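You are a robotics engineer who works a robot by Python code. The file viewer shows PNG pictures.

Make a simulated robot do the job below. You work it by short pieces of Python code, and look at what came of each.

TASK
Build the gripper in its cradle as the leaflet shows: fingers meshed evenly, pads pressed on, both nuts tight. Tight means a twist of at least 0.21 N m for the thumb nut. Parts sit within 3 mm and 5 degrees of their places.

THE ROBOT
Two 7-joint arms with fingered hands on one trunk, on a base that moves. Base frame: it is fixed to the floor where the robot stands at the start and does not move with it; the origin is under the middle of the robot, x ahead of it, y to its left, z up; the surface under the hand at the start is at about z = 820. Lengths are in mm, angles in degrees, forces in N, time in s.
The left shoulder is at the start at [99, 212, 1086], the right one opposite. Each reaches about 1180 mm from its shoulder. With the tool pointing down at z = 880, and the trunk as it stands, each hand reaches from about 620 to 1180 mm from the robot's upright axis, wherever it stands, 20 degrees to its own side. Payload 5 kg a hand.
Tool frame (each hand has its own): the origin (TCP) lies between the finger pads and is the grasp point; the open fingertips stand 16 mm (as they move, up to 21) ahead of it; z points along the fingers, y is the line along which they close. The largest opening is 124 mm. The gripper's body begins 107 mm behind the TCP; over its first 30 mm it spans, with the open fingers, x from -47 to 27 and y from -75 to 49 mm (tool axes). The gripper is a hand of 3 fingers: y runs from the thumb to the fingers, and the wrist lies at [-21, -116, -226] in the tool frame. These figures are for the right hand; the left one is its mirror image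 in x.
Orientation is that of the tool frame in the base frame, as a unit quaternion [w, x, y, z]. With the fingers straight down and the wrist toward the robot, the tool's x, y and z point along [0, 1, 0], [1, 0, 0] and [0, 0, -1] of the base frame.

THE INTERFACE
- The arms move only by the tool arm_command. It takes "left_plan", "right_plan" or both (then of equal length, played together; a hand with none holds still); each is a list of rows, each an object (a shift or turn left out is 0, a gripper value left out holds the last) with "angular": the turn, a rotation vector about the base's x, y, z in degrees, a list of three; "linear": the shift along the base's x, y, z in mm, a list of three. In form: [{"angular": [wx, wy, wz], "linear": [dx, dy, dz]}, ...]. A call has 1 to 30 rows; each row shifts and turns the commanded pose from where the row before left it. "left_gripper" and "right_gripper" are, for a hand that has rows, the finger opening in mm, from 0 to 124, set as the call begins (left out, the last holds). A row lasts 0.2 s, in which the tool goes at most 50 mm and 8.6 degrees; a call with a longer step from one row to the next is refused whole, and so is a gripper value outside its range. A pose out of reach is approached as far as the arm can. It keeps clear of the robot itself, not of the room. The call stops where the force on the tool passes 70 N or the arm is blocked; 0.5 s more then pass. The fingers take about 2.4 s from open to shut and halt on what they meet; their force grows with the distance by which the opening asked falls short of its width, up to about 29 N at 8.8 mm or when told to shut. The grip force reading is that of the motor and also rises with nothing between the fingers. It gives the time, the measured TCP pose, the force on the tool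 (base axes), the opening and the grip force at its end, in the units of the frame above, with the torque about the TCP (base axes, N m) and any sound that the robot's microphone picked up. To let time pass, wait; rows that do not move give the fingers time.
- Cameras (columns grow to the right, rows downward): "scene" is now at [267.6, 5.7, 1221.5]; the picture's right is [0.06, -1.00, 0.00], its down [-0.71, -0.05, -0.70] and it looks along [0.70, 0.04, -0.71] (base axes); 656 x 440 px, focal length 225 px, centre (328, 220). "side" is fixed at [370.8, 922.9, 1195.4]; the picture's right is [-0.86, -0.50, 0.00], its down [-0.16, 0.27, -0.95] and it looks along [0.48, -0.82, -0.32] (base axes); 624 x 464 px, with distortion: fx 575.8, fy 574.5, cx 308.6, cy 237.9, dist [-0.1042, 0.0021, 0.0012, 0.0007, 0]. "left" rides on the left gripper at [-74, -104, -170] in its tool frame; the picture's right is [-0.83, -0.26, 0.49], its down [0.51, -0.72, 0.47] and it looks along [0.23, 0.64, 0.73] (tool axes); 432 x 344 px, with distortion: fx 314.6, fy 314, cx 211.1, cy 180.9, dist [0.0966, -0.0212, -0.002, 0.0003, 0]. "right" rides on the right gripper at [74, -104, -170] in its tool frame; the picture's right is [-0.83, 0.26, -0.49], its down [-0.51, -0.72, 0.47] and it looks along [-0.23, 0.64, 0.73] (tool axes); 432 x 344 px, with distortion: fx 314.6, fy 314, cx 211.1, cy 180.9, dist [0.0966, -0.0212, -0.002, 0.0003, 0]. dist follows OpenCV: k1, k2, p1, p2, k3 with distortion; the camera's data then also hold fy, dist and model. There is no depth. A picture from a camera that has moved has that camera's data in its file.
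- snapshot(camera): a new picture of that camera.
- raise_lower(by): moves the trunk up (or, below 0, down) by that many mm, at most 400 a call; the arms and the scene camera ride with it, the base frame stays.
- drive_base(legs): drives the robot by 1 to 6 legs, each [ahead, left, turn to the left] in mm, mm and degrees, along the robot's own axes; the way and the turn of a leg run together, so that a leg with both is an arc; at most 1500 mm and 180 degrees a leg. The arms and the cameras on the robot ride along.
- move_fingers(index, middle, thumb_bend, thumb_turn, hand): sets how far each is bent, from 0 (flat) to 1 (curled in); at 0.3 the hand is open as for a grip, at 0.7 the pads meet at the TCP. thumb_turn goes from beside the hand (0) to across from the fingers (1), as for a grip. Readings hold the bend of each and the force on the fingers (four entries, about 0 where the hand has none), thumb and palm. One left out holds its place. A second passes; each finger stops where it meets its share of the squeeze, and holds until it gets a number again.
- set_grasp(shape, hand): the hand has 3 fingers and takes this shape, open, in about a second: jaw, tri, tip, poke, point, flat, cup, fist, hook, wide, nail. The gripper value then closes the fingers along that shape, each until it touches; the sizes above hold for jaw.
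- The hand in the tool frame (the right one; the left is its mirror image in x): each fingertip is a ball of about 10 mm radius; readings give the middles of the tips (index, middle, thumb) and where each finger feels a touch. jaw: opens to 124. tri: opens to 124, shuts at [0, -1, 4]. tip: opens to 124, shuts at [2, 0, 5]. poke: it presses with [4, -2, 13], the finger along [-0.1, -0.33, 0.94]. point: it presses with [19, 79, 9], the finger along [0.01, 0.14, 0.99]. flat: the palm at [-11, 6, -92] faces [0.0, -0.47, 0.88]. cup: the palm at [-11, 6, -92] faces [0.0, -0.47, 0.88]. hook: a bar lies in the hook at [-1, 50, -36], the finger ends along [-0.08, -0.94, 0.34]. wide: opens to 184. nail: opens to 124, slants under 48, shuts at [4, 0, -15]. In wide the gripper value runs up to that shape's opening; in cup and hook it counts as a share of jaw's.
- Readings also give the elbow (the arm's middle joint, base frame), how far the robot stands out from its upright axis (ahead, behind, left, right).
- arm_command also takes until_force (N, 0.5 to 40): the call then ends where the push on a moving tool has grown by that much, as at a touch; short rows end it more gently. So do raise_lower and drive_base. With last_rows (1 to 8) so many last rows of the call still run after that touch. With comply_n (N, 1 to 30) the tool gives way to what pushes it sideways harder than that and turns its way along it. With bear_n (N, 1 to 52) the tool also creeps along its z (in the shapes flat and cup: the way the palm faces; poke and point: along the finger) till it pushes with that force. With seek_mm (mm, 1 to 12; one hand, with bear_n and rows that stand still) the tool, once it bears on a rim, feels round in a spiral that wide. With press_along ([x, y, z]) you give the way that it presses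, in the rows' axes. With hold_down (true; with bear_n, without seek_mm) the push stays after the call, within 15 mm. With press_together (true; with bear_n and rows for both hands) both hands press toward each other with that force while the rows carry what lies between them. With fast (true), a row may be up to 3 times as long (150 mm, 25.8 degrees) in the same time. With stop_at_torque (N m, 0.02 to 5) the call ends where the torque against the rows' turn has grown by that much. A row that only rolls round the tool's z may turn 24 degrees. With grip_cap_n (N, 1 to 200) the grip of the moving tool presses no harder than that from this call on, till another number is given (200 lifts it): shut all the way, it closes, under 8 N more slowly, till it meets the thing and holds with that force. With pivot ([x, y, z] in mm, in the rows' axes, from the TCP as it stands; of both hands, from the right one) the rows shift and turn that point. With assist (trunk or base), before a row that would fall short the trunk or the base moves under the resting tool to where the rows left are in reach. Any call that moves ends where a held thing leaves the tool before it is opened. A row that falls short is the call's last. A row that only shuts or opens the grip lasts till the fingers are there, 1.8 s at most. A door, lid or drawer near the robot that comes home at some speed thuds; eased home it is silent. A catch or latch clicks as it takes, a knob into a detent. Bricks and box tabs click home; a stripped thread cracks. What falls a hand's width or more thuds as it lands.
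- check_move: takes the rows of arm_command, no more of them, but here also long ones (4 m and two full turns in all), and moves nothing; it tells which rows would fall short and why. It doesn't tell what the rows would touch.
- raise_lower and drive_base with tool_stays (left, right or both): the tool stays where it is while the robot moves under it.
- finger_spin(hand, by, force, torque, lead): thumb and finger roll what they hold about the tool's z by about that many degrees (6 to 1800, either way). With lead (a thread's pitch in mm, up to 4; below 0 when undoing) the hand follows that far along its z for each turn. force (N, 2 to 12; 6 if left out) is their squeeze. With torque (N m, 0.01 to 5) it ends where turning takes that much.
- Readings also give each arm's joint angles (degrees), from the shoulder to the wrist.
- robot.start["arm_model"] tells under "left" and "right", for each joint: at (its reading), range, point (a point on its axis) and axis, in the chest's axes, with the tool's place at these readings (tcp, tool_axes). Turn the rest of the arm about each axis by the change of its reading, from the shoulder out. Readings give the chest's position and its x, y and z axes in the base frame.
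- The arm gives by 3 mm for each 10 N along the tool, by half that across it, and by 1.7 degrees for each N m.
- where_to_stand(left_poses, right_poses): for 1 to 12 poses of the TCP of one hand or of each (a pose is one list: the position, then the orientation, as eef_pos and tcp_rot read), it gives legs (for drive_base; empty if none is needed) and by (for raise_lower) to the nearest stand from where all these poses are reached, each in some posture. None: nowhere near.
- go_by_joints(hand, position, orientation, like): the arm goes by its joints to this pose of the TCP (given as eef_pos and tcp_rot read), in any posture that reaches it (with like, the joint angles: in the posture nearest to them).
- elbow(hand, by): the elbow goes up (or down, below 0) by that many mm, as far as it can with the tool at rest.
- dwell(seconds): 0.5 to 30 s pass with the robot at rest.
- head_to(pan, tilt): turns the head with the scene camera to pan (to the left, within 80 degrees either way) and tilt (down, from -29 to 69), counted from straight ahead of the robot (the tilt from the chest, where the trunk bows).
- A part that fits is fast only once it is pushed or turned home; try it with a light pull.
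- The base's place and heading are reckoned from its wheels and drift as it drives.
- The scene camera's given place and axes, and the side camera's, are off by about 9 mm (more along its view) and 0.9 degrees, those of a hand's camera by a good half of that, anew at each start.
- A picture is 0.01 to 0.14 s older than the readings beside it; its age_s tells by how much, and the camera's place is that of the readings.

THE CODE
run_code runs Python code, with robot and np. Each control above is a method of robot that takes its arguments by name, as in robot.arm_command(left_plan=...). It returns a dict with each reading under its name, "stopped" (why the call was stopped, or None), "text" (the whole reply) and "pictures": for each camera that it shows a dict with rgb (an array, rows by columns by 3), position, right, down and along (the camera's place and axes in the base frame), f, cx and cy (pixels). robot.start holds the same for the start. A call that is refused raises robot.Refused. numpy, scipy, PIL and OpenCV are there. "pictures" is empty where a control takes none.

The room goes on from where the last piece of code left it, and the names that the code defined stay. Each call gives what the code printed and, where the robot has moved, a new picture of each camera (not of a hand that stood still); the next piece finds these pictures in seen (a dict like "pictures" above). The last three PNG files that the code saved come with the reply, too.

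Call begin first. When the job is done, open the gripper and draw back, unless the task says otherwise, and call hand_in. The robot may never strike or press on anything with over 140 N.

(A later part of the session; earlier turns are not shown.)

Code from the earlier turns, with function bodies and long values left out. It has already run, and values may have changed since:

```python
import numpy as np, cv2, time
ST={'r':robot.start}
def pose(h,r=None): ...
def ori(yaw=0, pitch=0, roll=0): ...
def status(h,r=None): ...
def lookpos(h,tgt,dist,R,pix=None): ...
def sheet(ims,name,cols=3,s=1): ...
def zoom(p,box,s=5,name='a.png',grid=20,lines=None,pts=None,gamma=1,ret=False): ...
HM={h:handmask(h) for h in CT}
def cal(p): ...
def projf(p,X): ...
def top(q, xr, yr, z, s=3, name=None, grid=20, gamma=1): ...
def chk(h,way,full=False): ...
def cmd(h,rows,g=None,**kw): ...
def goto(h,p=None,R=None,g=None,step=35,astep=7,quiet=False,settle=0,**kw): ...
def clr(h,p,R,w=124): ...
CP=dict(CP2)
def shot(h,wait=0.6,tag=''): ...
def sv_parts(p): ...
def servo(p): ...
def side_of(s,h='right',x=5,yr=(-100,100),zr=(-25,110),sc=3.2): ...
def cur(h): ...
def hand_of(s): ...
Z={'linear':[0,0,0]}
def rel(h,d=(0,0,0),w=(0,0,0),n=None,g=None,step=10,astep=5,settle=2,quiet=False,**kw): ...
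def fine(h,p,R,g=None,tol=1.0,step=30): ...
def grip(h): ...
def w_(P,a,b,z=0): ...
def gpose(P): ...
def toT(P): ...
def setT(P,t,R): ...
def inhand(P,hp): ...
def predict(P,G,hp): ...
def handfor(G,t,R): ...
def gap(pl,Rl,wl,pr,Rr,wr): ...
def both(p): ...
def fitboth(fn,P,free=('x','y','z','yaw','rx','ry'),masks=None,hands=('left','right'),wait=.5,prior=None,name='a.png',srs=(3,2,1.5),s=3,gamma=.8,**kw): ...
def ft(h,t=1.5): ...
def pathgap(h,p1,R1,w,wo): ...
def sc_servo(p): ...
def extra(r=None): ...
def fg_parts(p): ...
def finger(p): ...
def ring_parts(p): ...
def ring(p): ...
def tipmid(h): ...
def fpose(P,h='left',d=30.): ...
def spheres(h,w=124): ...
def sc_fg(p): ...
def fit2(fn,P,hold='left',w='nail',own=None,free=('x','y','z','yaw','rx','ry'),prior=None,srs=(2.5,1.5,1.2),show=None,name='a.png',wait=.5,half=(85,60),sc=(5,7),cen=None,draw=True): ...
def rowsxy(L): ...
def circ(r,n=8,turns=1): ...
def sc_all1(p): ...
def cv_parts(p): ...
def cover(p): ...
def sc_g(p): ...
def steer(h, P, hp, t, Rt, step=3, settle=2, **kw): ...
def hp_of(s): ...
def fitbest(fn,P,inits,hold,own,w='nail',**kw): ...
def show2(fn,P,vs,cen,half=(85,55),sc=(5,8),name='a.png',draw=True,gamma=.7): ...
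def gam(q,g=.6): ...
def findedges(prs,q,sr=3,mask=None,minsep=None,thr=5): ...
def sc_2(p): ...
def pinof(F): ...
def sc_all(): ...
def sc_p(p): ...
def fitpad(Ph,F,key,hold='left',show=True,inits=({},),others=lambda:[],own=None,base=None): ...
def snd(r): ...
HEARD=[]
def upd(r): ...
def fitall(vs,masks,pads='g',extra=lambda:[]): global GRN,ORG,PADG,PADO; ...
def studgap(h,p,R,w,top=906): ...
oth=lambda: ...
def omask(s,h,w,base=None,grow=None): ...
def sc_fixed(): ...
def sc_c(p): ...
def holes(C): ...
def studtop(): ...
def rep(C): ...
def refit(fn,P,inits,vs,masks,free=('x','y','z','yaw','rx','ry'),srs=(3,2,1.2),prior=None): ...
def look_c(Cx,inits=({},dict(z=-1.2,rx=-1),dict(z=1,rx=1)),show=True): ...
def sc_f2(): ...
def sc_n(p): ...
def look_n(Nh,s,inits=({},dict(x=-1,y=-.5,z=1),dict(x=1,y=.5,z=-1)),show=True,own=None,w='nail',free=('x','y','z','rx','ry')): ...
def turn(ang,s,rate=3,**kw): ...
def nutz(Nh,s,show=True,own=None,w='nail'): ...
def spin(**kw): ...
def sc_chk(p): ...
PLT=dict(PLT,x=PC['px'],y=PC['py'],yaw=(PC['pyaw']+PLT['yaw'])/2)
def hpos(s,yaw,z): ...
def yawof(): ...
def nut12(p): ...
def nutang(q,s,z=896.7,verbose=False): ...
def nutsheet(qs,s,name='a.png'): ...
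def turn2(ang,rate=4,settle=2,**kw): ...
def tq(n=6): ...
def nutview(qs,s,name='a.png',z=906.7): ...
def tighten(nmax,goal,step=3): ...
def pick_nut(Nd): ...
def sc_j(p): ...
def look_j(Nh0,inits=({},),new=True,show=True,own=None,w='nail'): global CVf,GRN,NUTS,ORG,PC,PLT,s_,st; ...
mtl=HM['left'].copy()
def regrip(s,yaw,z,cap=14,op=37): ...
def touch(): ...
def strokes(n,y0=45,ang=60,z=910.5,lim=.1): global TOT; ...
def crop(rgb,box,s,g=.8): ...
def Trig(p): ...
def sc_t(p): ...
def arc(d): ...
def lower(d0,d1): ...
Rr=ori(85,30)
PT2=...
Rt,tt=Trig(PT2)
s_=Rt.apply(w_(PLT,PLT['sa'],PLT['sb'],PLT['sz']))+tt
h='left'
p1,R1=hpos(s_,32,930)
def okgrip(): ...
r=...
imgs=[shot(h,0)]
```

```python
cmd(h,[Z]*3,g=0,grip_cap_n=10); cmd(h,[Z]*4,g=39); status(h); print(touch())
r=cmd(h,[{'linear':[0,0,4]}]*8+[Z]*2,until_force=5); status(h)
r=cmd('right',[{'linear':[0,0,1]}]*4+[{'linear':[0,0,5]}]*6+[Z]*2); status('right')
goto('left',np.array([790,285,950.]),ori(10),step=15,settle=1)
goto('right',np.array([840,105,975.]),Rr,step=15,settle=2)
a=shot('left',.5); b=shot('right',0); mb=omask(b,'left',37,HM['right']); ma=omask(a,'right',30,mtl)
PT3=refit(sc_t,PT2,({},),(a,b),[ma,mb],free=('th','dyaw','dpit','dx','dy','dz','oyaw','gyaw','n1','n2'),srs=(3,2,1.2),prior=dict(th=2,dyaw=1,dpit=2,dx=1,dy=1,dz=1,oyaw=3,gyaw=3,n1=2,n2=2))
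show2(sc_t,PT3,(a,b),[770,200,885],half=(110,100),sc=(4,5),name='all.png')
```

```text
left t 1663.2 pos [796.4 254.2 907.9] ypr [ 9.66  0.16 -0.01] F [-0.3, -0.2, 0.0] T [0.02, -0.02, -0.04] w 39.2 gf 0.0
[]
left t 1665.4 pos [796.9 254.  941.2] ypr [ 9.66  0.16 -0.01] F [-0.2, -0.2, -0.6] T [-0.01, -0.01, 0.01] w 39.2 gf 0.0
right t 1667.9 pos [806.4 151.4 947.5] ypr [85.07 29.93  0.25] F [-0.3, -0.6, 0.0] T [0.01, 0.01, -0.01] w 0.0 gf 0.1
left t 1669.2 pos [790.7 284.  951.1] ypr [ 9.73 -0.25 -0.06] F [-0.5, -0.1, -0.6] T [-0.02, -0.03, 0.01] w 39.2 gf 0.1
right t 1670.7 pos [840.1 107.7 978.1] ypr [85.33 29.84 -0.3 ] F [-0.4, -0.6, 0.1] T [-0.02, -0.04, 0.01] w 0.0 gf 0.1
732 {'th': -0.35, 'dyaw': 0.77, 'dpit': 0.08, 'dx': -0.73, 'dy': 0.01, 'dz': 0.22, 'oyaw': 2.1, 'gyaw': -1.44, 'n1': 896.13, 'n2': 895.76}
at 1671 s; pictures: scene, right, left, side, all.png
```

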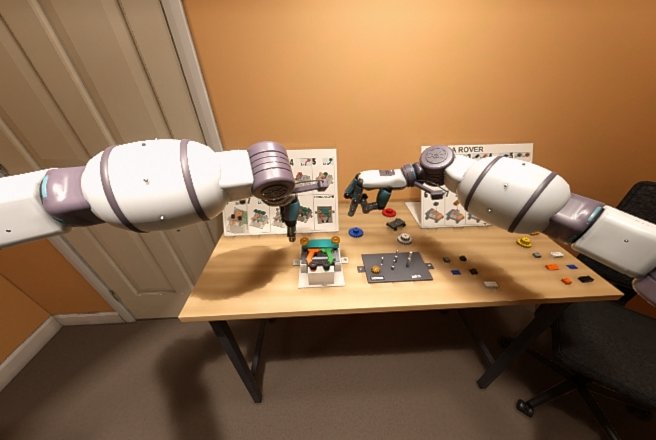

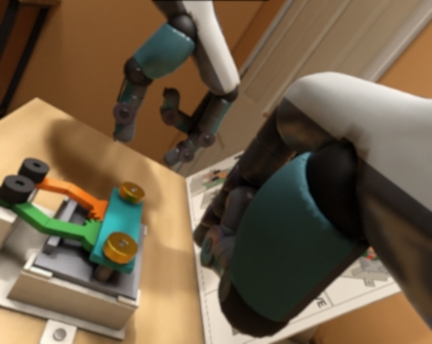

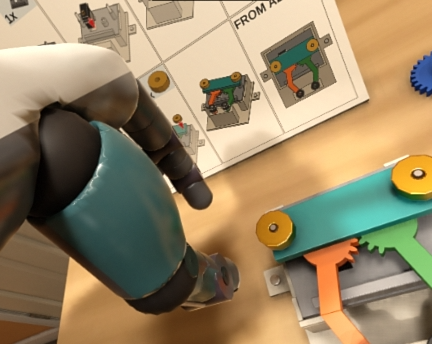

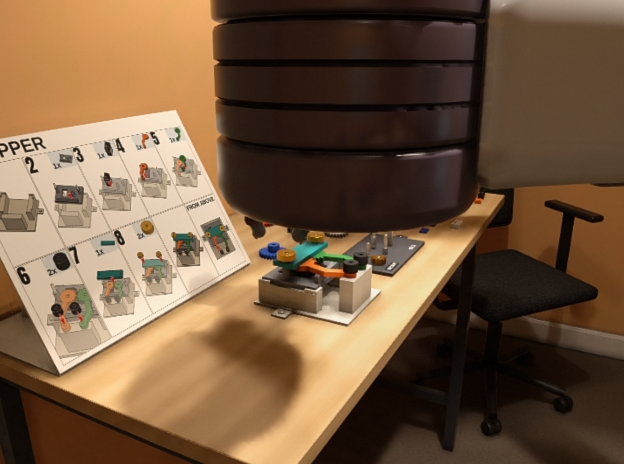

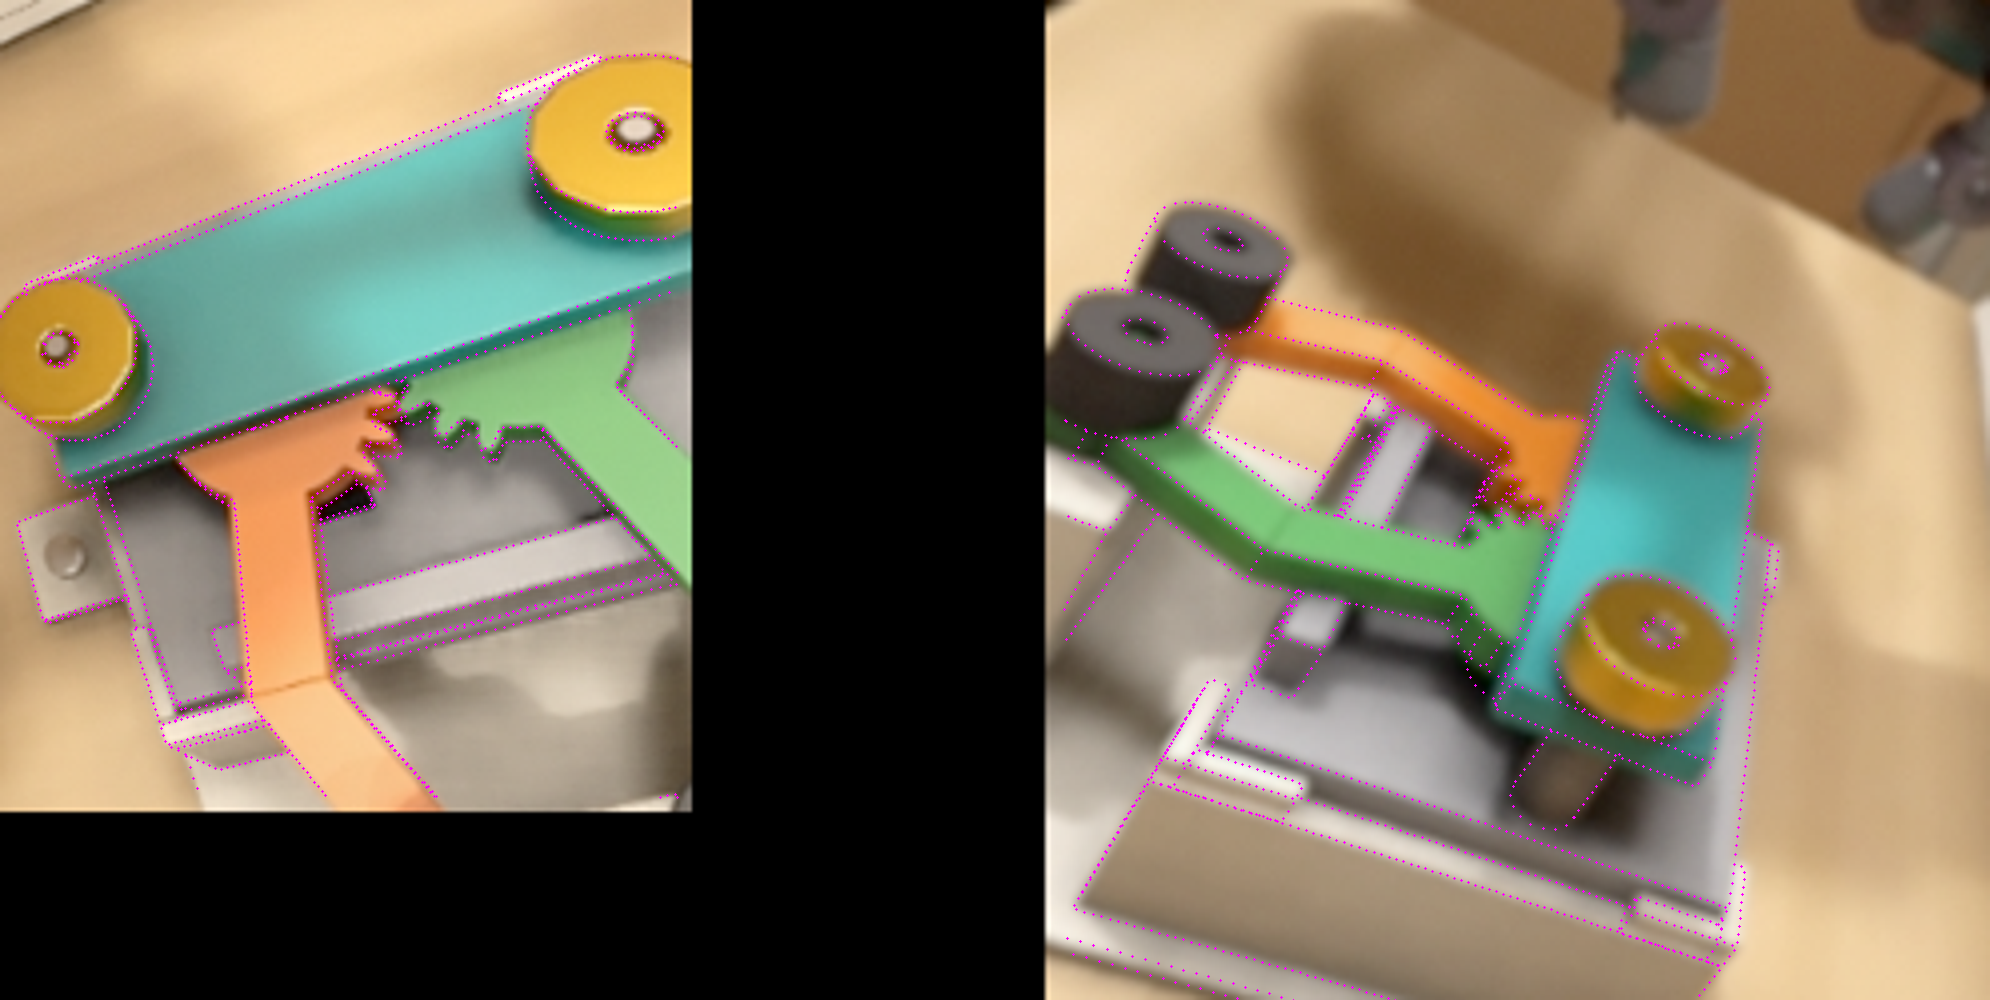

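```python
tg=[745,202,890]
VW=[]
for yw,d in ((-20,235),(-60,235)):
    R=ori(yw); p=lookpos('left',tg,d,R,pix=(320,215)); print(p,clr('left',p,R,39),pathgap('left',p,R,39,30))
p_r=lookpos('right',tg,240,ori(80,20),pix=(100,215)); print(p_r,clr('right',p_r,ori(80,20),30))
```

```text
[770.2  271.2  930.36] {'leaf': 153, 'leaf2': 441, 'wall': 308, 'zmin': 915} 89.91385090202029
[808.78 238.81 930.36] {'leaf': 126, 'leaf2': 389, 'wall': 284, 'zmin': 915} 36.436179952738115
[815.42 172.63 931.83] {'leaf': 134, 'leaf2': 248, 'wall': 291, 'zmin': 910}
at 1671 s; pictures: none, as the robot has not moved
```

```python
VW=[]
for yw in (-20,-60):
    R=ori(yw); p=lookpos('left',tg,250,R,pix=(320,215)); goto('left',p,R,step=15,astep=6,settle=2); VW.append(shot('left',.6))
b=shot('right',0)
def chkfit(vs,P):
    ms=[omask(q,'right',30,mtl) if q['h']=='left' else omask(q,'left',39,HM['right']) for q in vs]
    Q=refit(sc_t,P,({},),vs,ms,free=('th','dyaw','dpit','dx','dy','dz','oyaw','gyaw'),srs=(4,3,2,1.2),prior=dict(th=.5,dyaw=.5,dpit=.5,dx=.5,dy=.5,dz=.5,oyaw=3,gyaw=3))
    print('   closed by: orange %.2f green %.2f'%(Q['oyaw']-Q['pyaw'],Q['pyaw']-Q['gyaw'])); return Q
PT4=chkfit(VW+[b],PT3)
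show2(sc_t,PT4,VW,[750,202,885],half=(115,115),sc=(4,4),name='all.png')
im=top(cal(VW[0]),(685,825),(135,275),884,7,None,grid=0,gamma=.7); im2=top(cal(VW[1]),(685,825),(135,275),884,7,None,grid=0,gamma=.7); sheet([im,im2],'topv.png',2)
```

```text
left t 1672.7 pos [763.8 272.6 942.7] ypr [-19.95   0.13   0.19] F [-0.3, -0.2, 0.1] T [-0.01, -0.01, -0.01] w 39.2 gf 0.0
left t 1675.4 pos [805.5 244.6 944.8] ypr [-60.34   0.22  -0.06] F [-0.4, -0.4, 0.2] T [0.02, -0.03, -0.02] w 39.2 gf 0.0
1550 {'th': 0.36, 'dyaw': 0.16, 'dpit': 0.29, 'dx': 0.09, 'dy': -0.73, 'dz': -0.9, 'oyaw': 2.13, 'gyaw': -0.76}
   closed by: orange 0.09 green 2.80
at 1676 s; pictures: scene, left, side, all.png, topv.png
```

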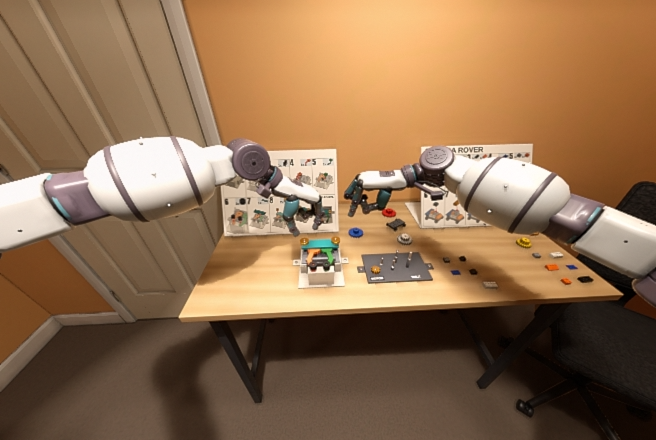

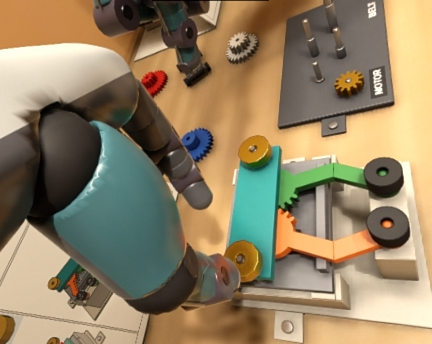

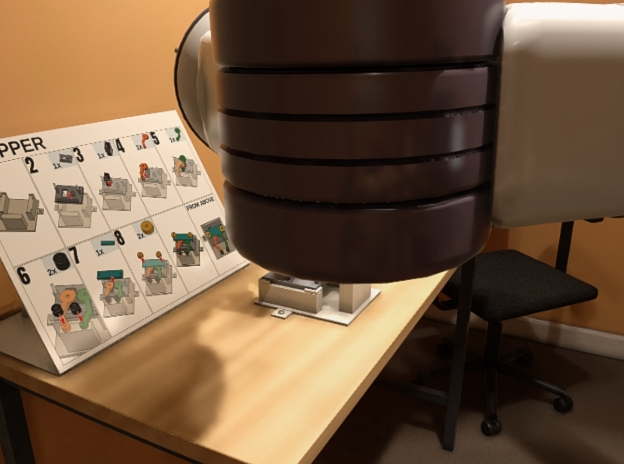

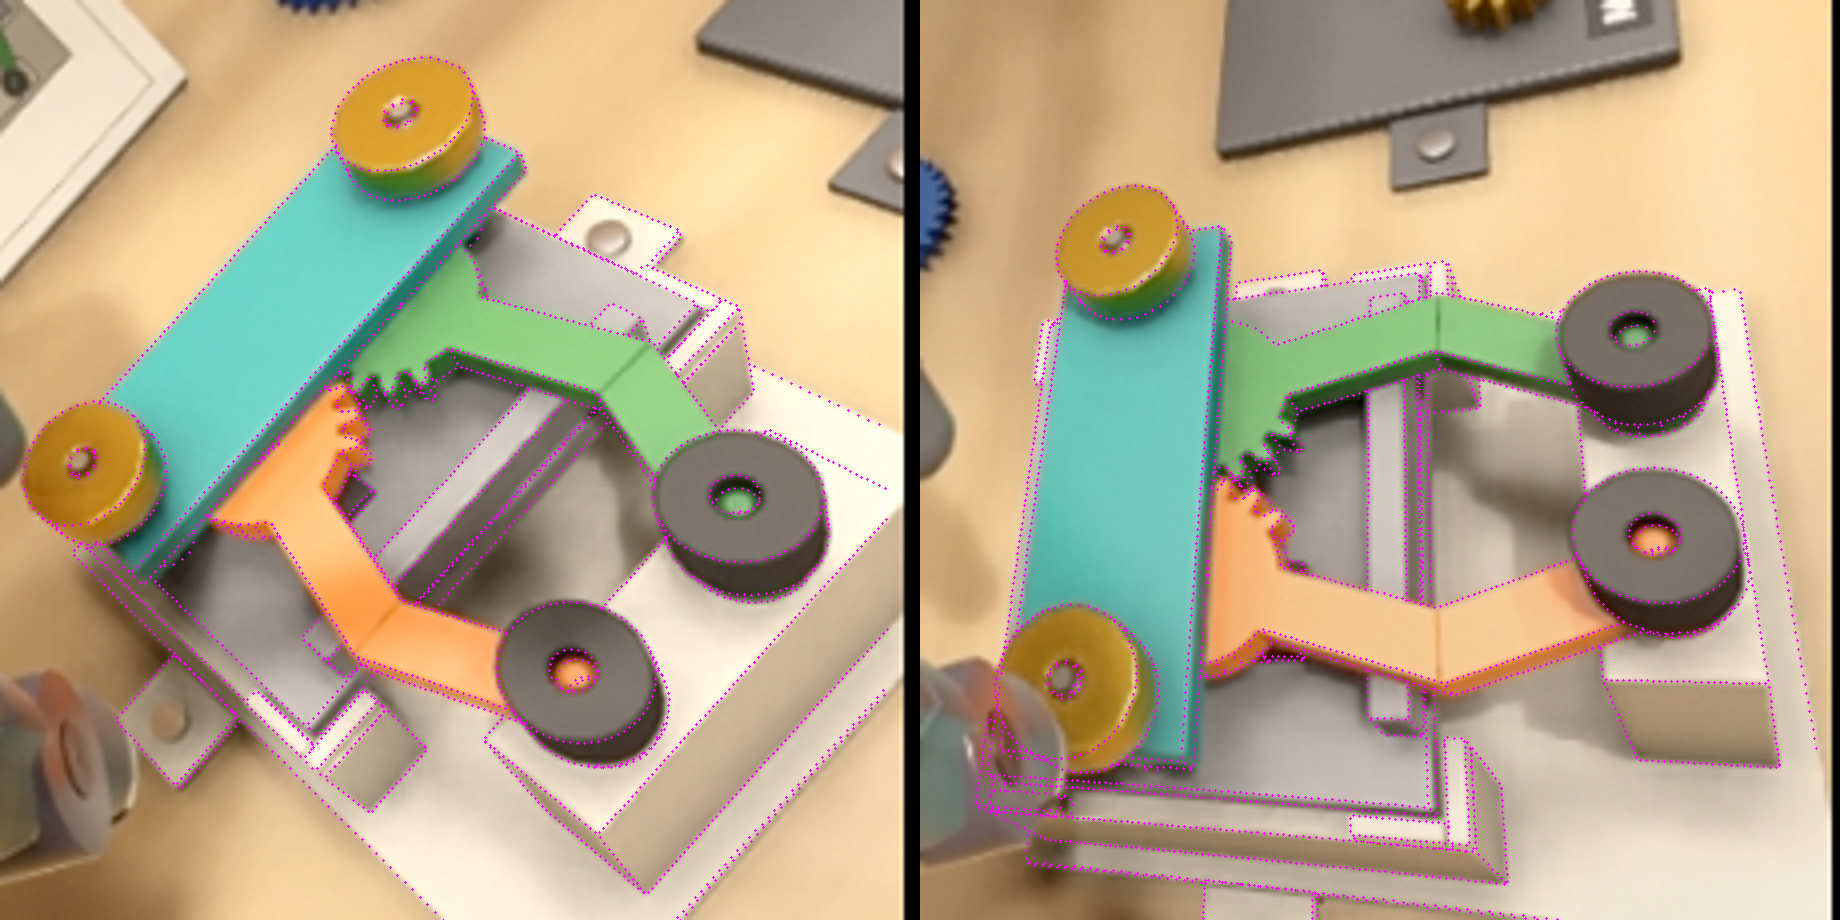

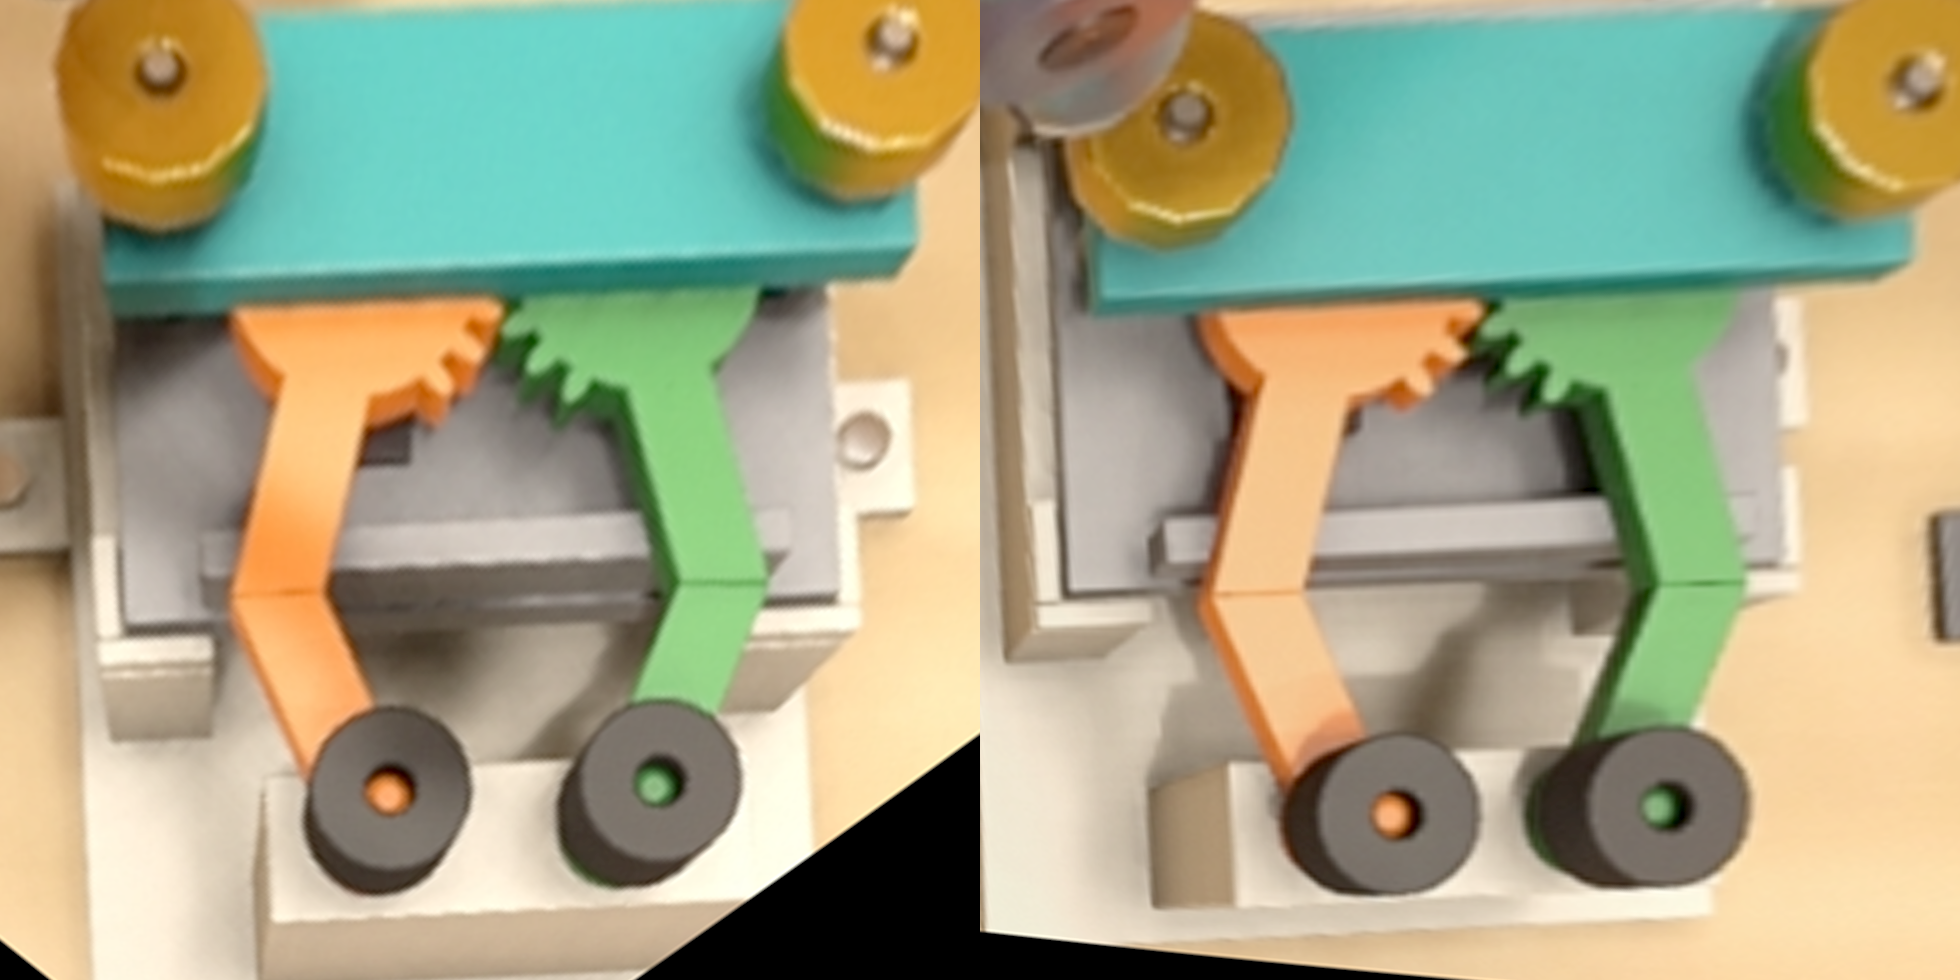

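```python
R=ori(-60); p=lookpos('left',tg,265,R,pix=(335,215)); goto('left',p,R,step=15,settle=2)
tipb=np.array(ST['r']['right_fingertips'][0]); print(tipb)
def rp(x,y,z): return np.array([x,y,z],float)-Rr.apply([3.4,1.8,4.4])
way=[rp(745,160,960),rp(735,200,925),rp(735,200,883),rp(735,185,883)]
for w in way: print(w.round(1),round(gap(*pose('left'),39,w,Rr,20)),clr('right',w,Rr,20))
chk('right',[(w,Rr) for w in way])
goto('right',way[0],Rr,step=20); goto('right',way[1],Rr,step=12); fine('right',rp(735,200,905),Rr,step=6)
a=shot('left',.5); zoom(a,(230,100,432,300),5,'poke.png',grid=0,gamma=.7,pts=[projf(cal(a),np.array([735,200,z])) for z in (905,895,883)])
```

```text
left t 1676.8 pos [811.9 251.2 959.4] ypr [-59.73  -0.03  -0.11] F [-0.7, -0.5, -0.7] T [0.0, -0.02, 0.0] w 39.2 gf 0.1
[3.8 2.1 3.8]
[748.1 156.  962.9] 39 {'leaf': 212, 'leaf2': 271, 'wall': 347, 'zmin': 940}
[738.1 196.  927.9] 39 {'leaf': 201, 'leaf2': 279, 'wall': 355, 'zmin': 905}
[738.1 196.  885.9] 41 {'leaf': 180, 'leaf2': 260, 'wall': 355, 'zmin': 863}
[738.1 181.  885.9] 45 {'leaf': 181, 'leaf2': 254, 'wall': 356, 'zmin': 863}
right every row is in reach
right t 1678.6 pos [746.3 156.2 961.8] ypr [85.11 30.17 -0.34] F [0.3, -0.3, 0.7] T [-0.01, 0.02, 0.0] w 0.0 gf 0.1
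right t 1679.9 pos [738.9 195.9 928. ] ypr [84.94 30.04  0.29] F [0.8, -0.6, 0.0] T [-0.02, -0.01, 0.02] w 0.0 gf 0.0
right t 1682.8 pos [739.6 197.2 907.6] ypr [84.84 30.29  0.21] F [-0.1, 0.5, -0.1] T [-0.02, 0.01, 0.0] w 0.0 gf 0.0
at 1683 s; pictures: scene, right, left, side, poke.png
```

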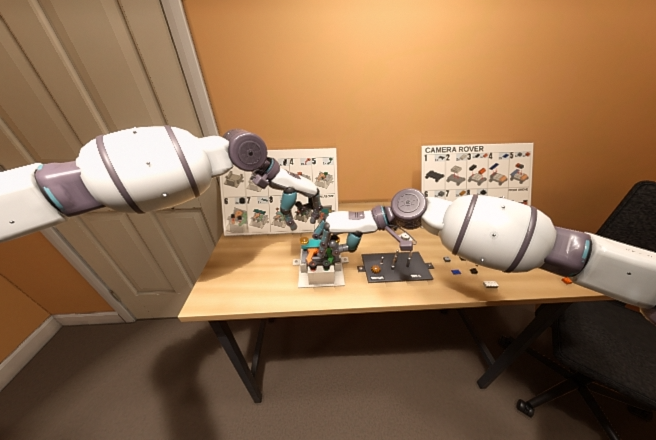

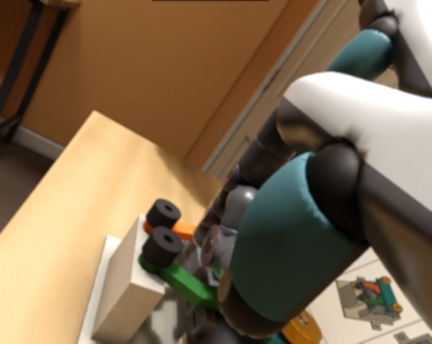

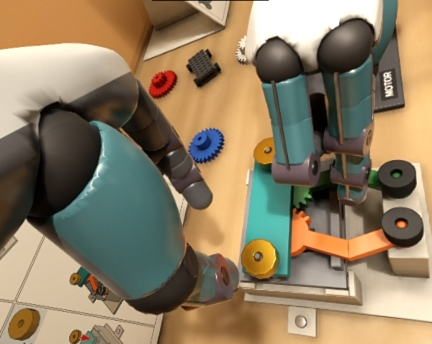

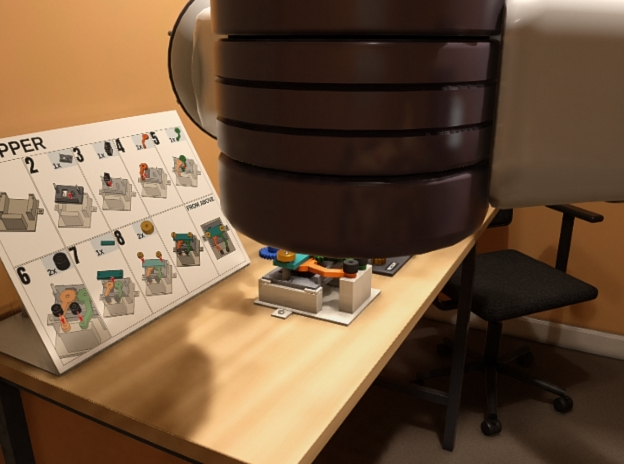

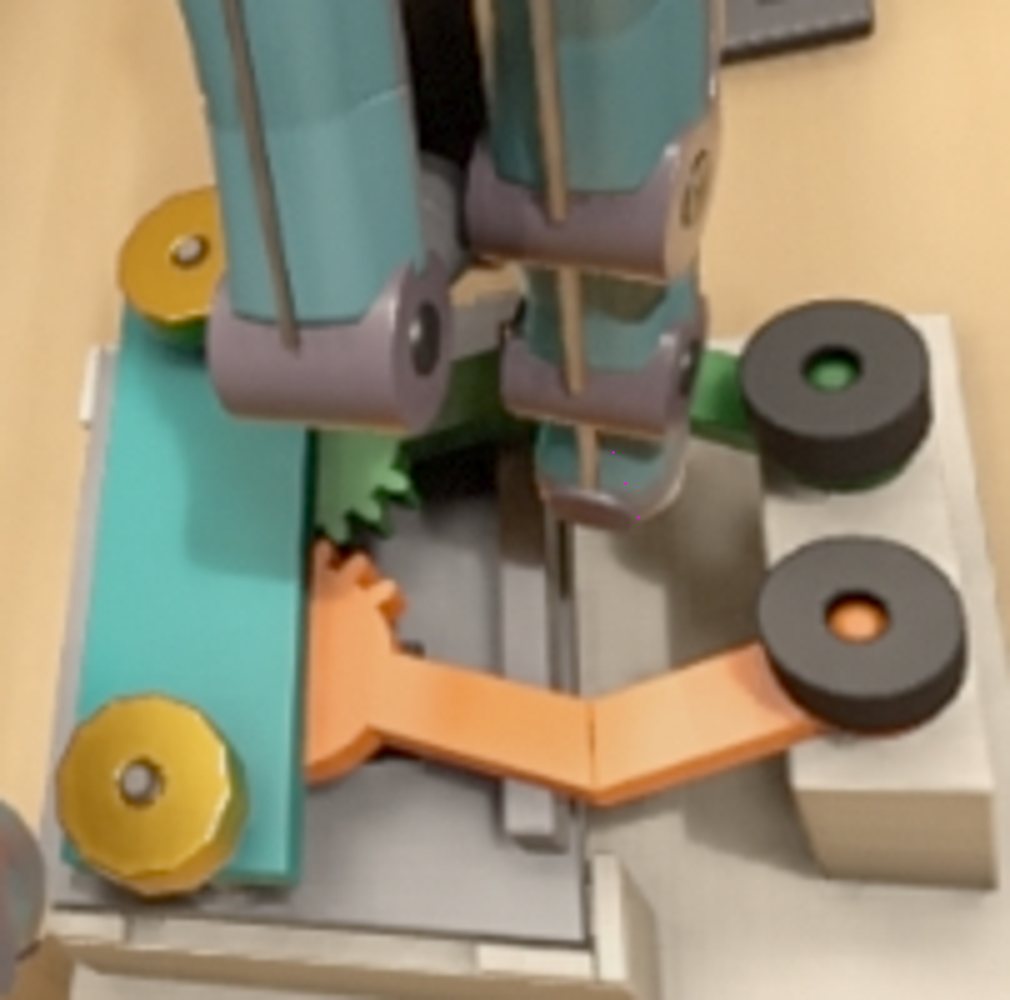

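```python
r=goto('right',rp(734,200,883),Rr,step=2.5,settle=2,until_force=3)
assert not r['stopped']
r=goto('right',rp(734,193,883),Rr,step=1.5,settle=2,until_force=3)
def meas(P):
    a=shot('left',.5); m=omask(a,'right',10,mtl)
    Q=refit(sc_t,P,({},dict(gyaw=1.2)),(a,),[m],free=('oyaw','gyaw'),srs=(3,2,1.2),prior=dict(oyaw=3,gyaw=3))
    print('   closed by: orange %.2f green %.2f'%(Q['oyaw']-Q['pyaw'],Q['pyaw']-Q['gyaw']),'tip',(pose('right')[0]+pose('right')[1].apply([3.4,1.8,4.4])).round(1),ST['r']['right_mean force']); return Q,a
P5,a=meas(PT4); g0=P5['gyaw']
for k in range(7):
    r=cmd('right',[{'linear':[0,-.4,0]}]*2+[Z]*2); P5,a=meas(P5)
    if P5['gyaw']-g0>1.9 or abs(ST['r']['right_mean force'][1])>2: break
zoom(a,(230,100,432,300),5,'poke.png',grid=0,gamma=.7)
```

```text
right t 1685.7 pos [735.2 194.1 886.7] ypr [85.08 29.81 -0.23] F [-0.5, -0.8, 0.4] T [0.01, -0.02, -0.01] w 0.0 gf 0.1
right t 1687.1 pos [737.7 189.1 884.5] ypr [84.81 30.15  0.33] F [0.2, 0.0, 0.2] T [0.02, 0.02, -0.01] w 0.0 gf 0.0
432 {'oyaw': 2.04, 'gyaw': -0.76}
432 {'oyaw': 2.04, 'gyaw': -0.76}
   closed by: orange 0.00 green 2.79 tip [734.6 193.3 881.7] [-0.19, 0.14, -0.29]
430 {'oyaw': 2.03, 'gyaw': -0.43}
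430 {'oyaw': 2.03, 'gyaw': -0.43}
   closed by: orange -0.00 green 2.47 tip [734.4 192.7 880.8] [-0.13, 0.09, 0.08]
426 {'oyaw': 2.03, 'gyaw': -0.45}
426 {'oyaw': 2.03, 'gyaw': -0.45}
   closed by: orange -0.01 green 2.49 tip [734.4 192.7 880.8] [-0.04, 0.19, 0.06]
436 {'oyaw': 2.03, 'gyaw': 0.72}
436 {'oyaw': 2.03, 'gyaw': 0.72}
   closed by: orange -0.01 green 1.32 tip [733.8 191.4 883. ] [-0.22, 0.15, 0.13]
430 {'oyaw': 2.03, 'gyaw': 1.4}
430 {'oyaw': 2.03, 'gyaw': 1.4}
   closed by: orange -0.01 green 0.64 tip [733.7 191.5 882.3] [0.18, -0.12, 0.34]
at 1693 s; pictures: scene, right, side, poke.png
```

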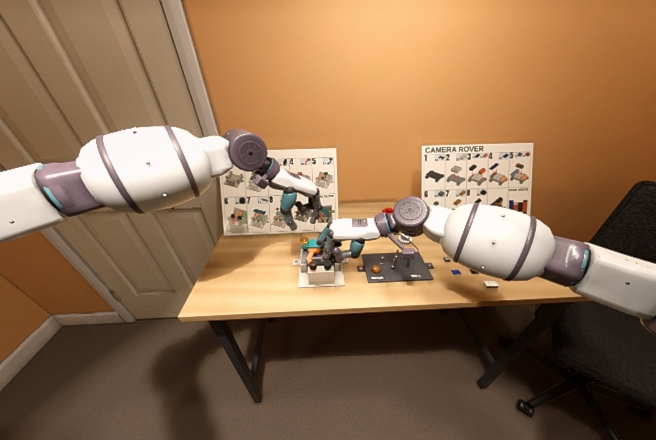

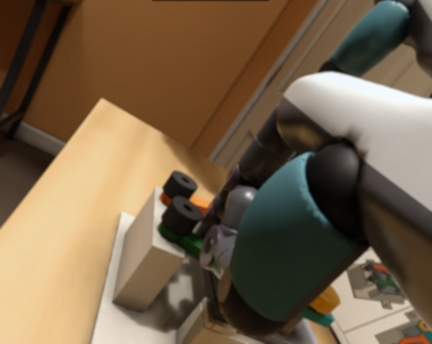

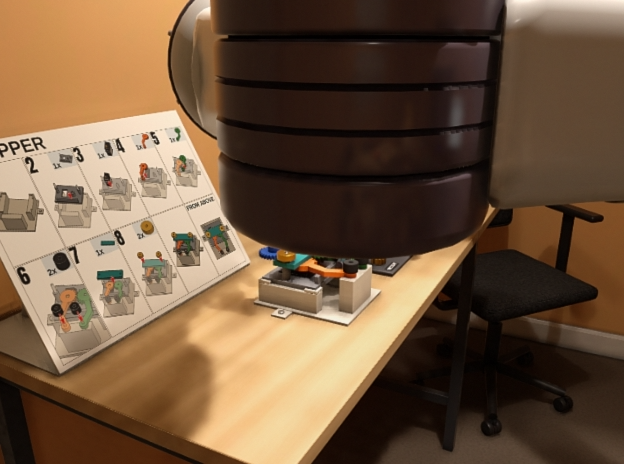

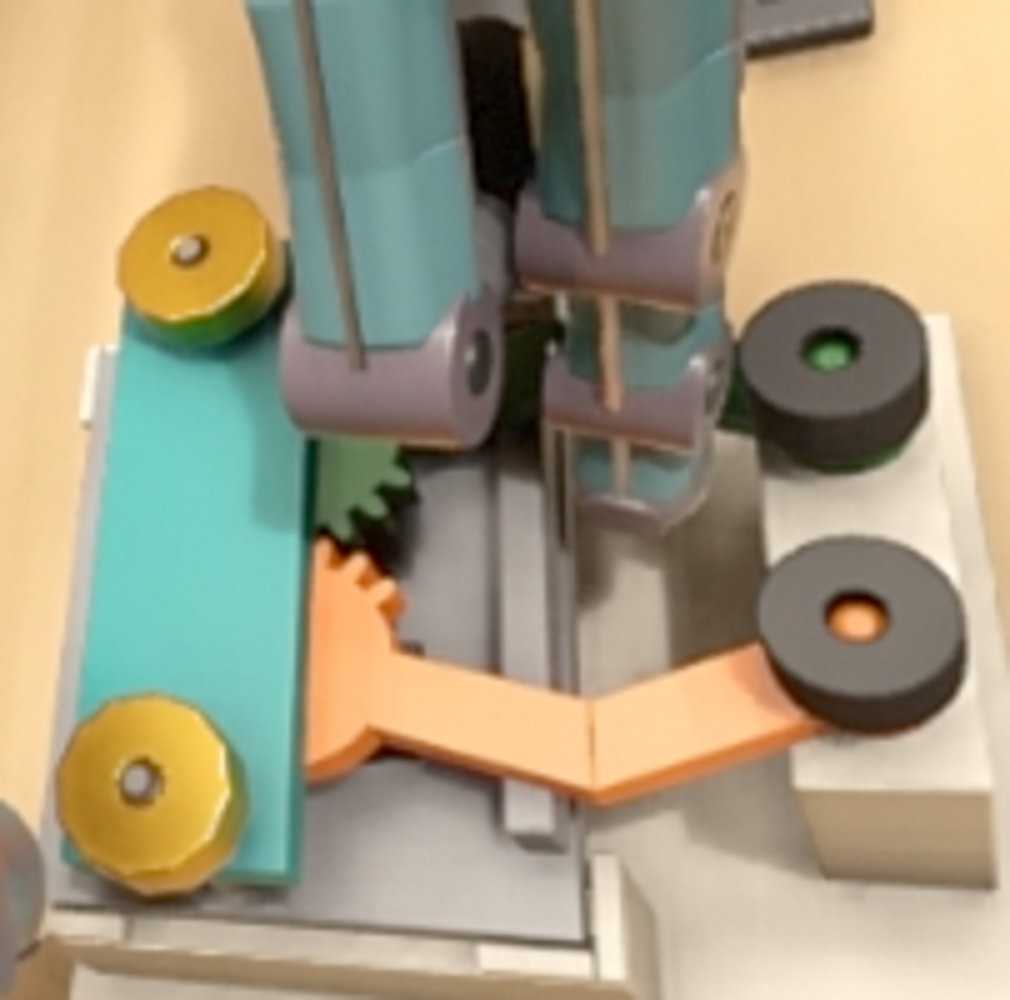

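```python
r=cmd('right',[{'linear':[0,1.5,0]}]*6+[Z]); r=goto('right',rp(735,200,930),Rr,step=5,until_force=4)
assert not r['stopped']
goto('right',rp(760,140,975),Rr,step=15); goto('right',np.array([840,105,975.]),Rr,step=20,settle=2)
VW=[shot('left',.6)]
for yw in (-20,):
    R=ori(yw); p=lookpos('left',tg,250,R,pix=(320,215)); print(pathgap('left',p,R,39,30)); goto('left',p,R,step=15,astep=6,settle=2); VW.append(shot('left',.6))
b=shot('right',0)
PT6=chkfit(VW+[b],dict(P5,dx=-.5,dy=0,dz=0,th=0,dpit=0,dyaw=.6))
Rt,tt=Trig(PT6); c=Rt.apply([PLT['x'],PLT['y'],PLT['z']])+tt; print('plate',c.round(1),'yaw',PLT['yaw']+PT6['dyaw'],'cradle',CP['x'],CP['y'],CP['z']+CP['zw'],CP['yaw'])
show2(sc_t,PT6,VW,[750,202,885],half=(110,115),sc=(4,4),name='all.png')
show2(sc_t,PT6,(VW[1],b),[750,202,885],half=(115,100),sc=(4,5),name='all2.png',draw=False)
```

```text
right t 1697.3 pos [738.2 194.9 932.8] ypr [85.03 29.59 -0.46] F [0.5, -0.2, -0.4] T [0.0, 0.01, 0.01] w 0.0 gf 0.1
right t 1698.8 pos [763.5 135.2 978.1] ypr [84.75 30.04  0.1 ] F [0.7, -0.1, 0.2] T [0.01, 0.02, 0.0] w 0.0 gf 0.2
right t 1700.4 pos [837.5 107.3 975.8] ypr [85.32 30.15  0.19] F [-0.6, 0.5, 0.3] T [-0.02, 0.01, -0.01] w 0.0 gf 0.0
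45.83257458135145
left t 1703.1 pos [764.8 275.5 943.6] ypr [-20.04  -0.25   0.04] F [-0.1, 0.4, -0.2] T [-0.06, 0.04, 0.0] w 39.2 gf 0.0
1586 {'th': 0.47, 'dyaw': 0.19, 'dpit': 0.24, 'dx': 0.11, 'dy': -0.79, 'dz': -1.1, 'oyaw': 2.03, 'gyaw': 1.37}
   closed by: orange -0.01 green 0.67
plate [792.3 203.8 856.1] yaw 2.226269582244588 cradle 791.2691598391954 204.7031571769499 854.8730677582383 2.7005244116395906
at 1704 s; pictures: scene, right, left, side, all.png, all2.png
```

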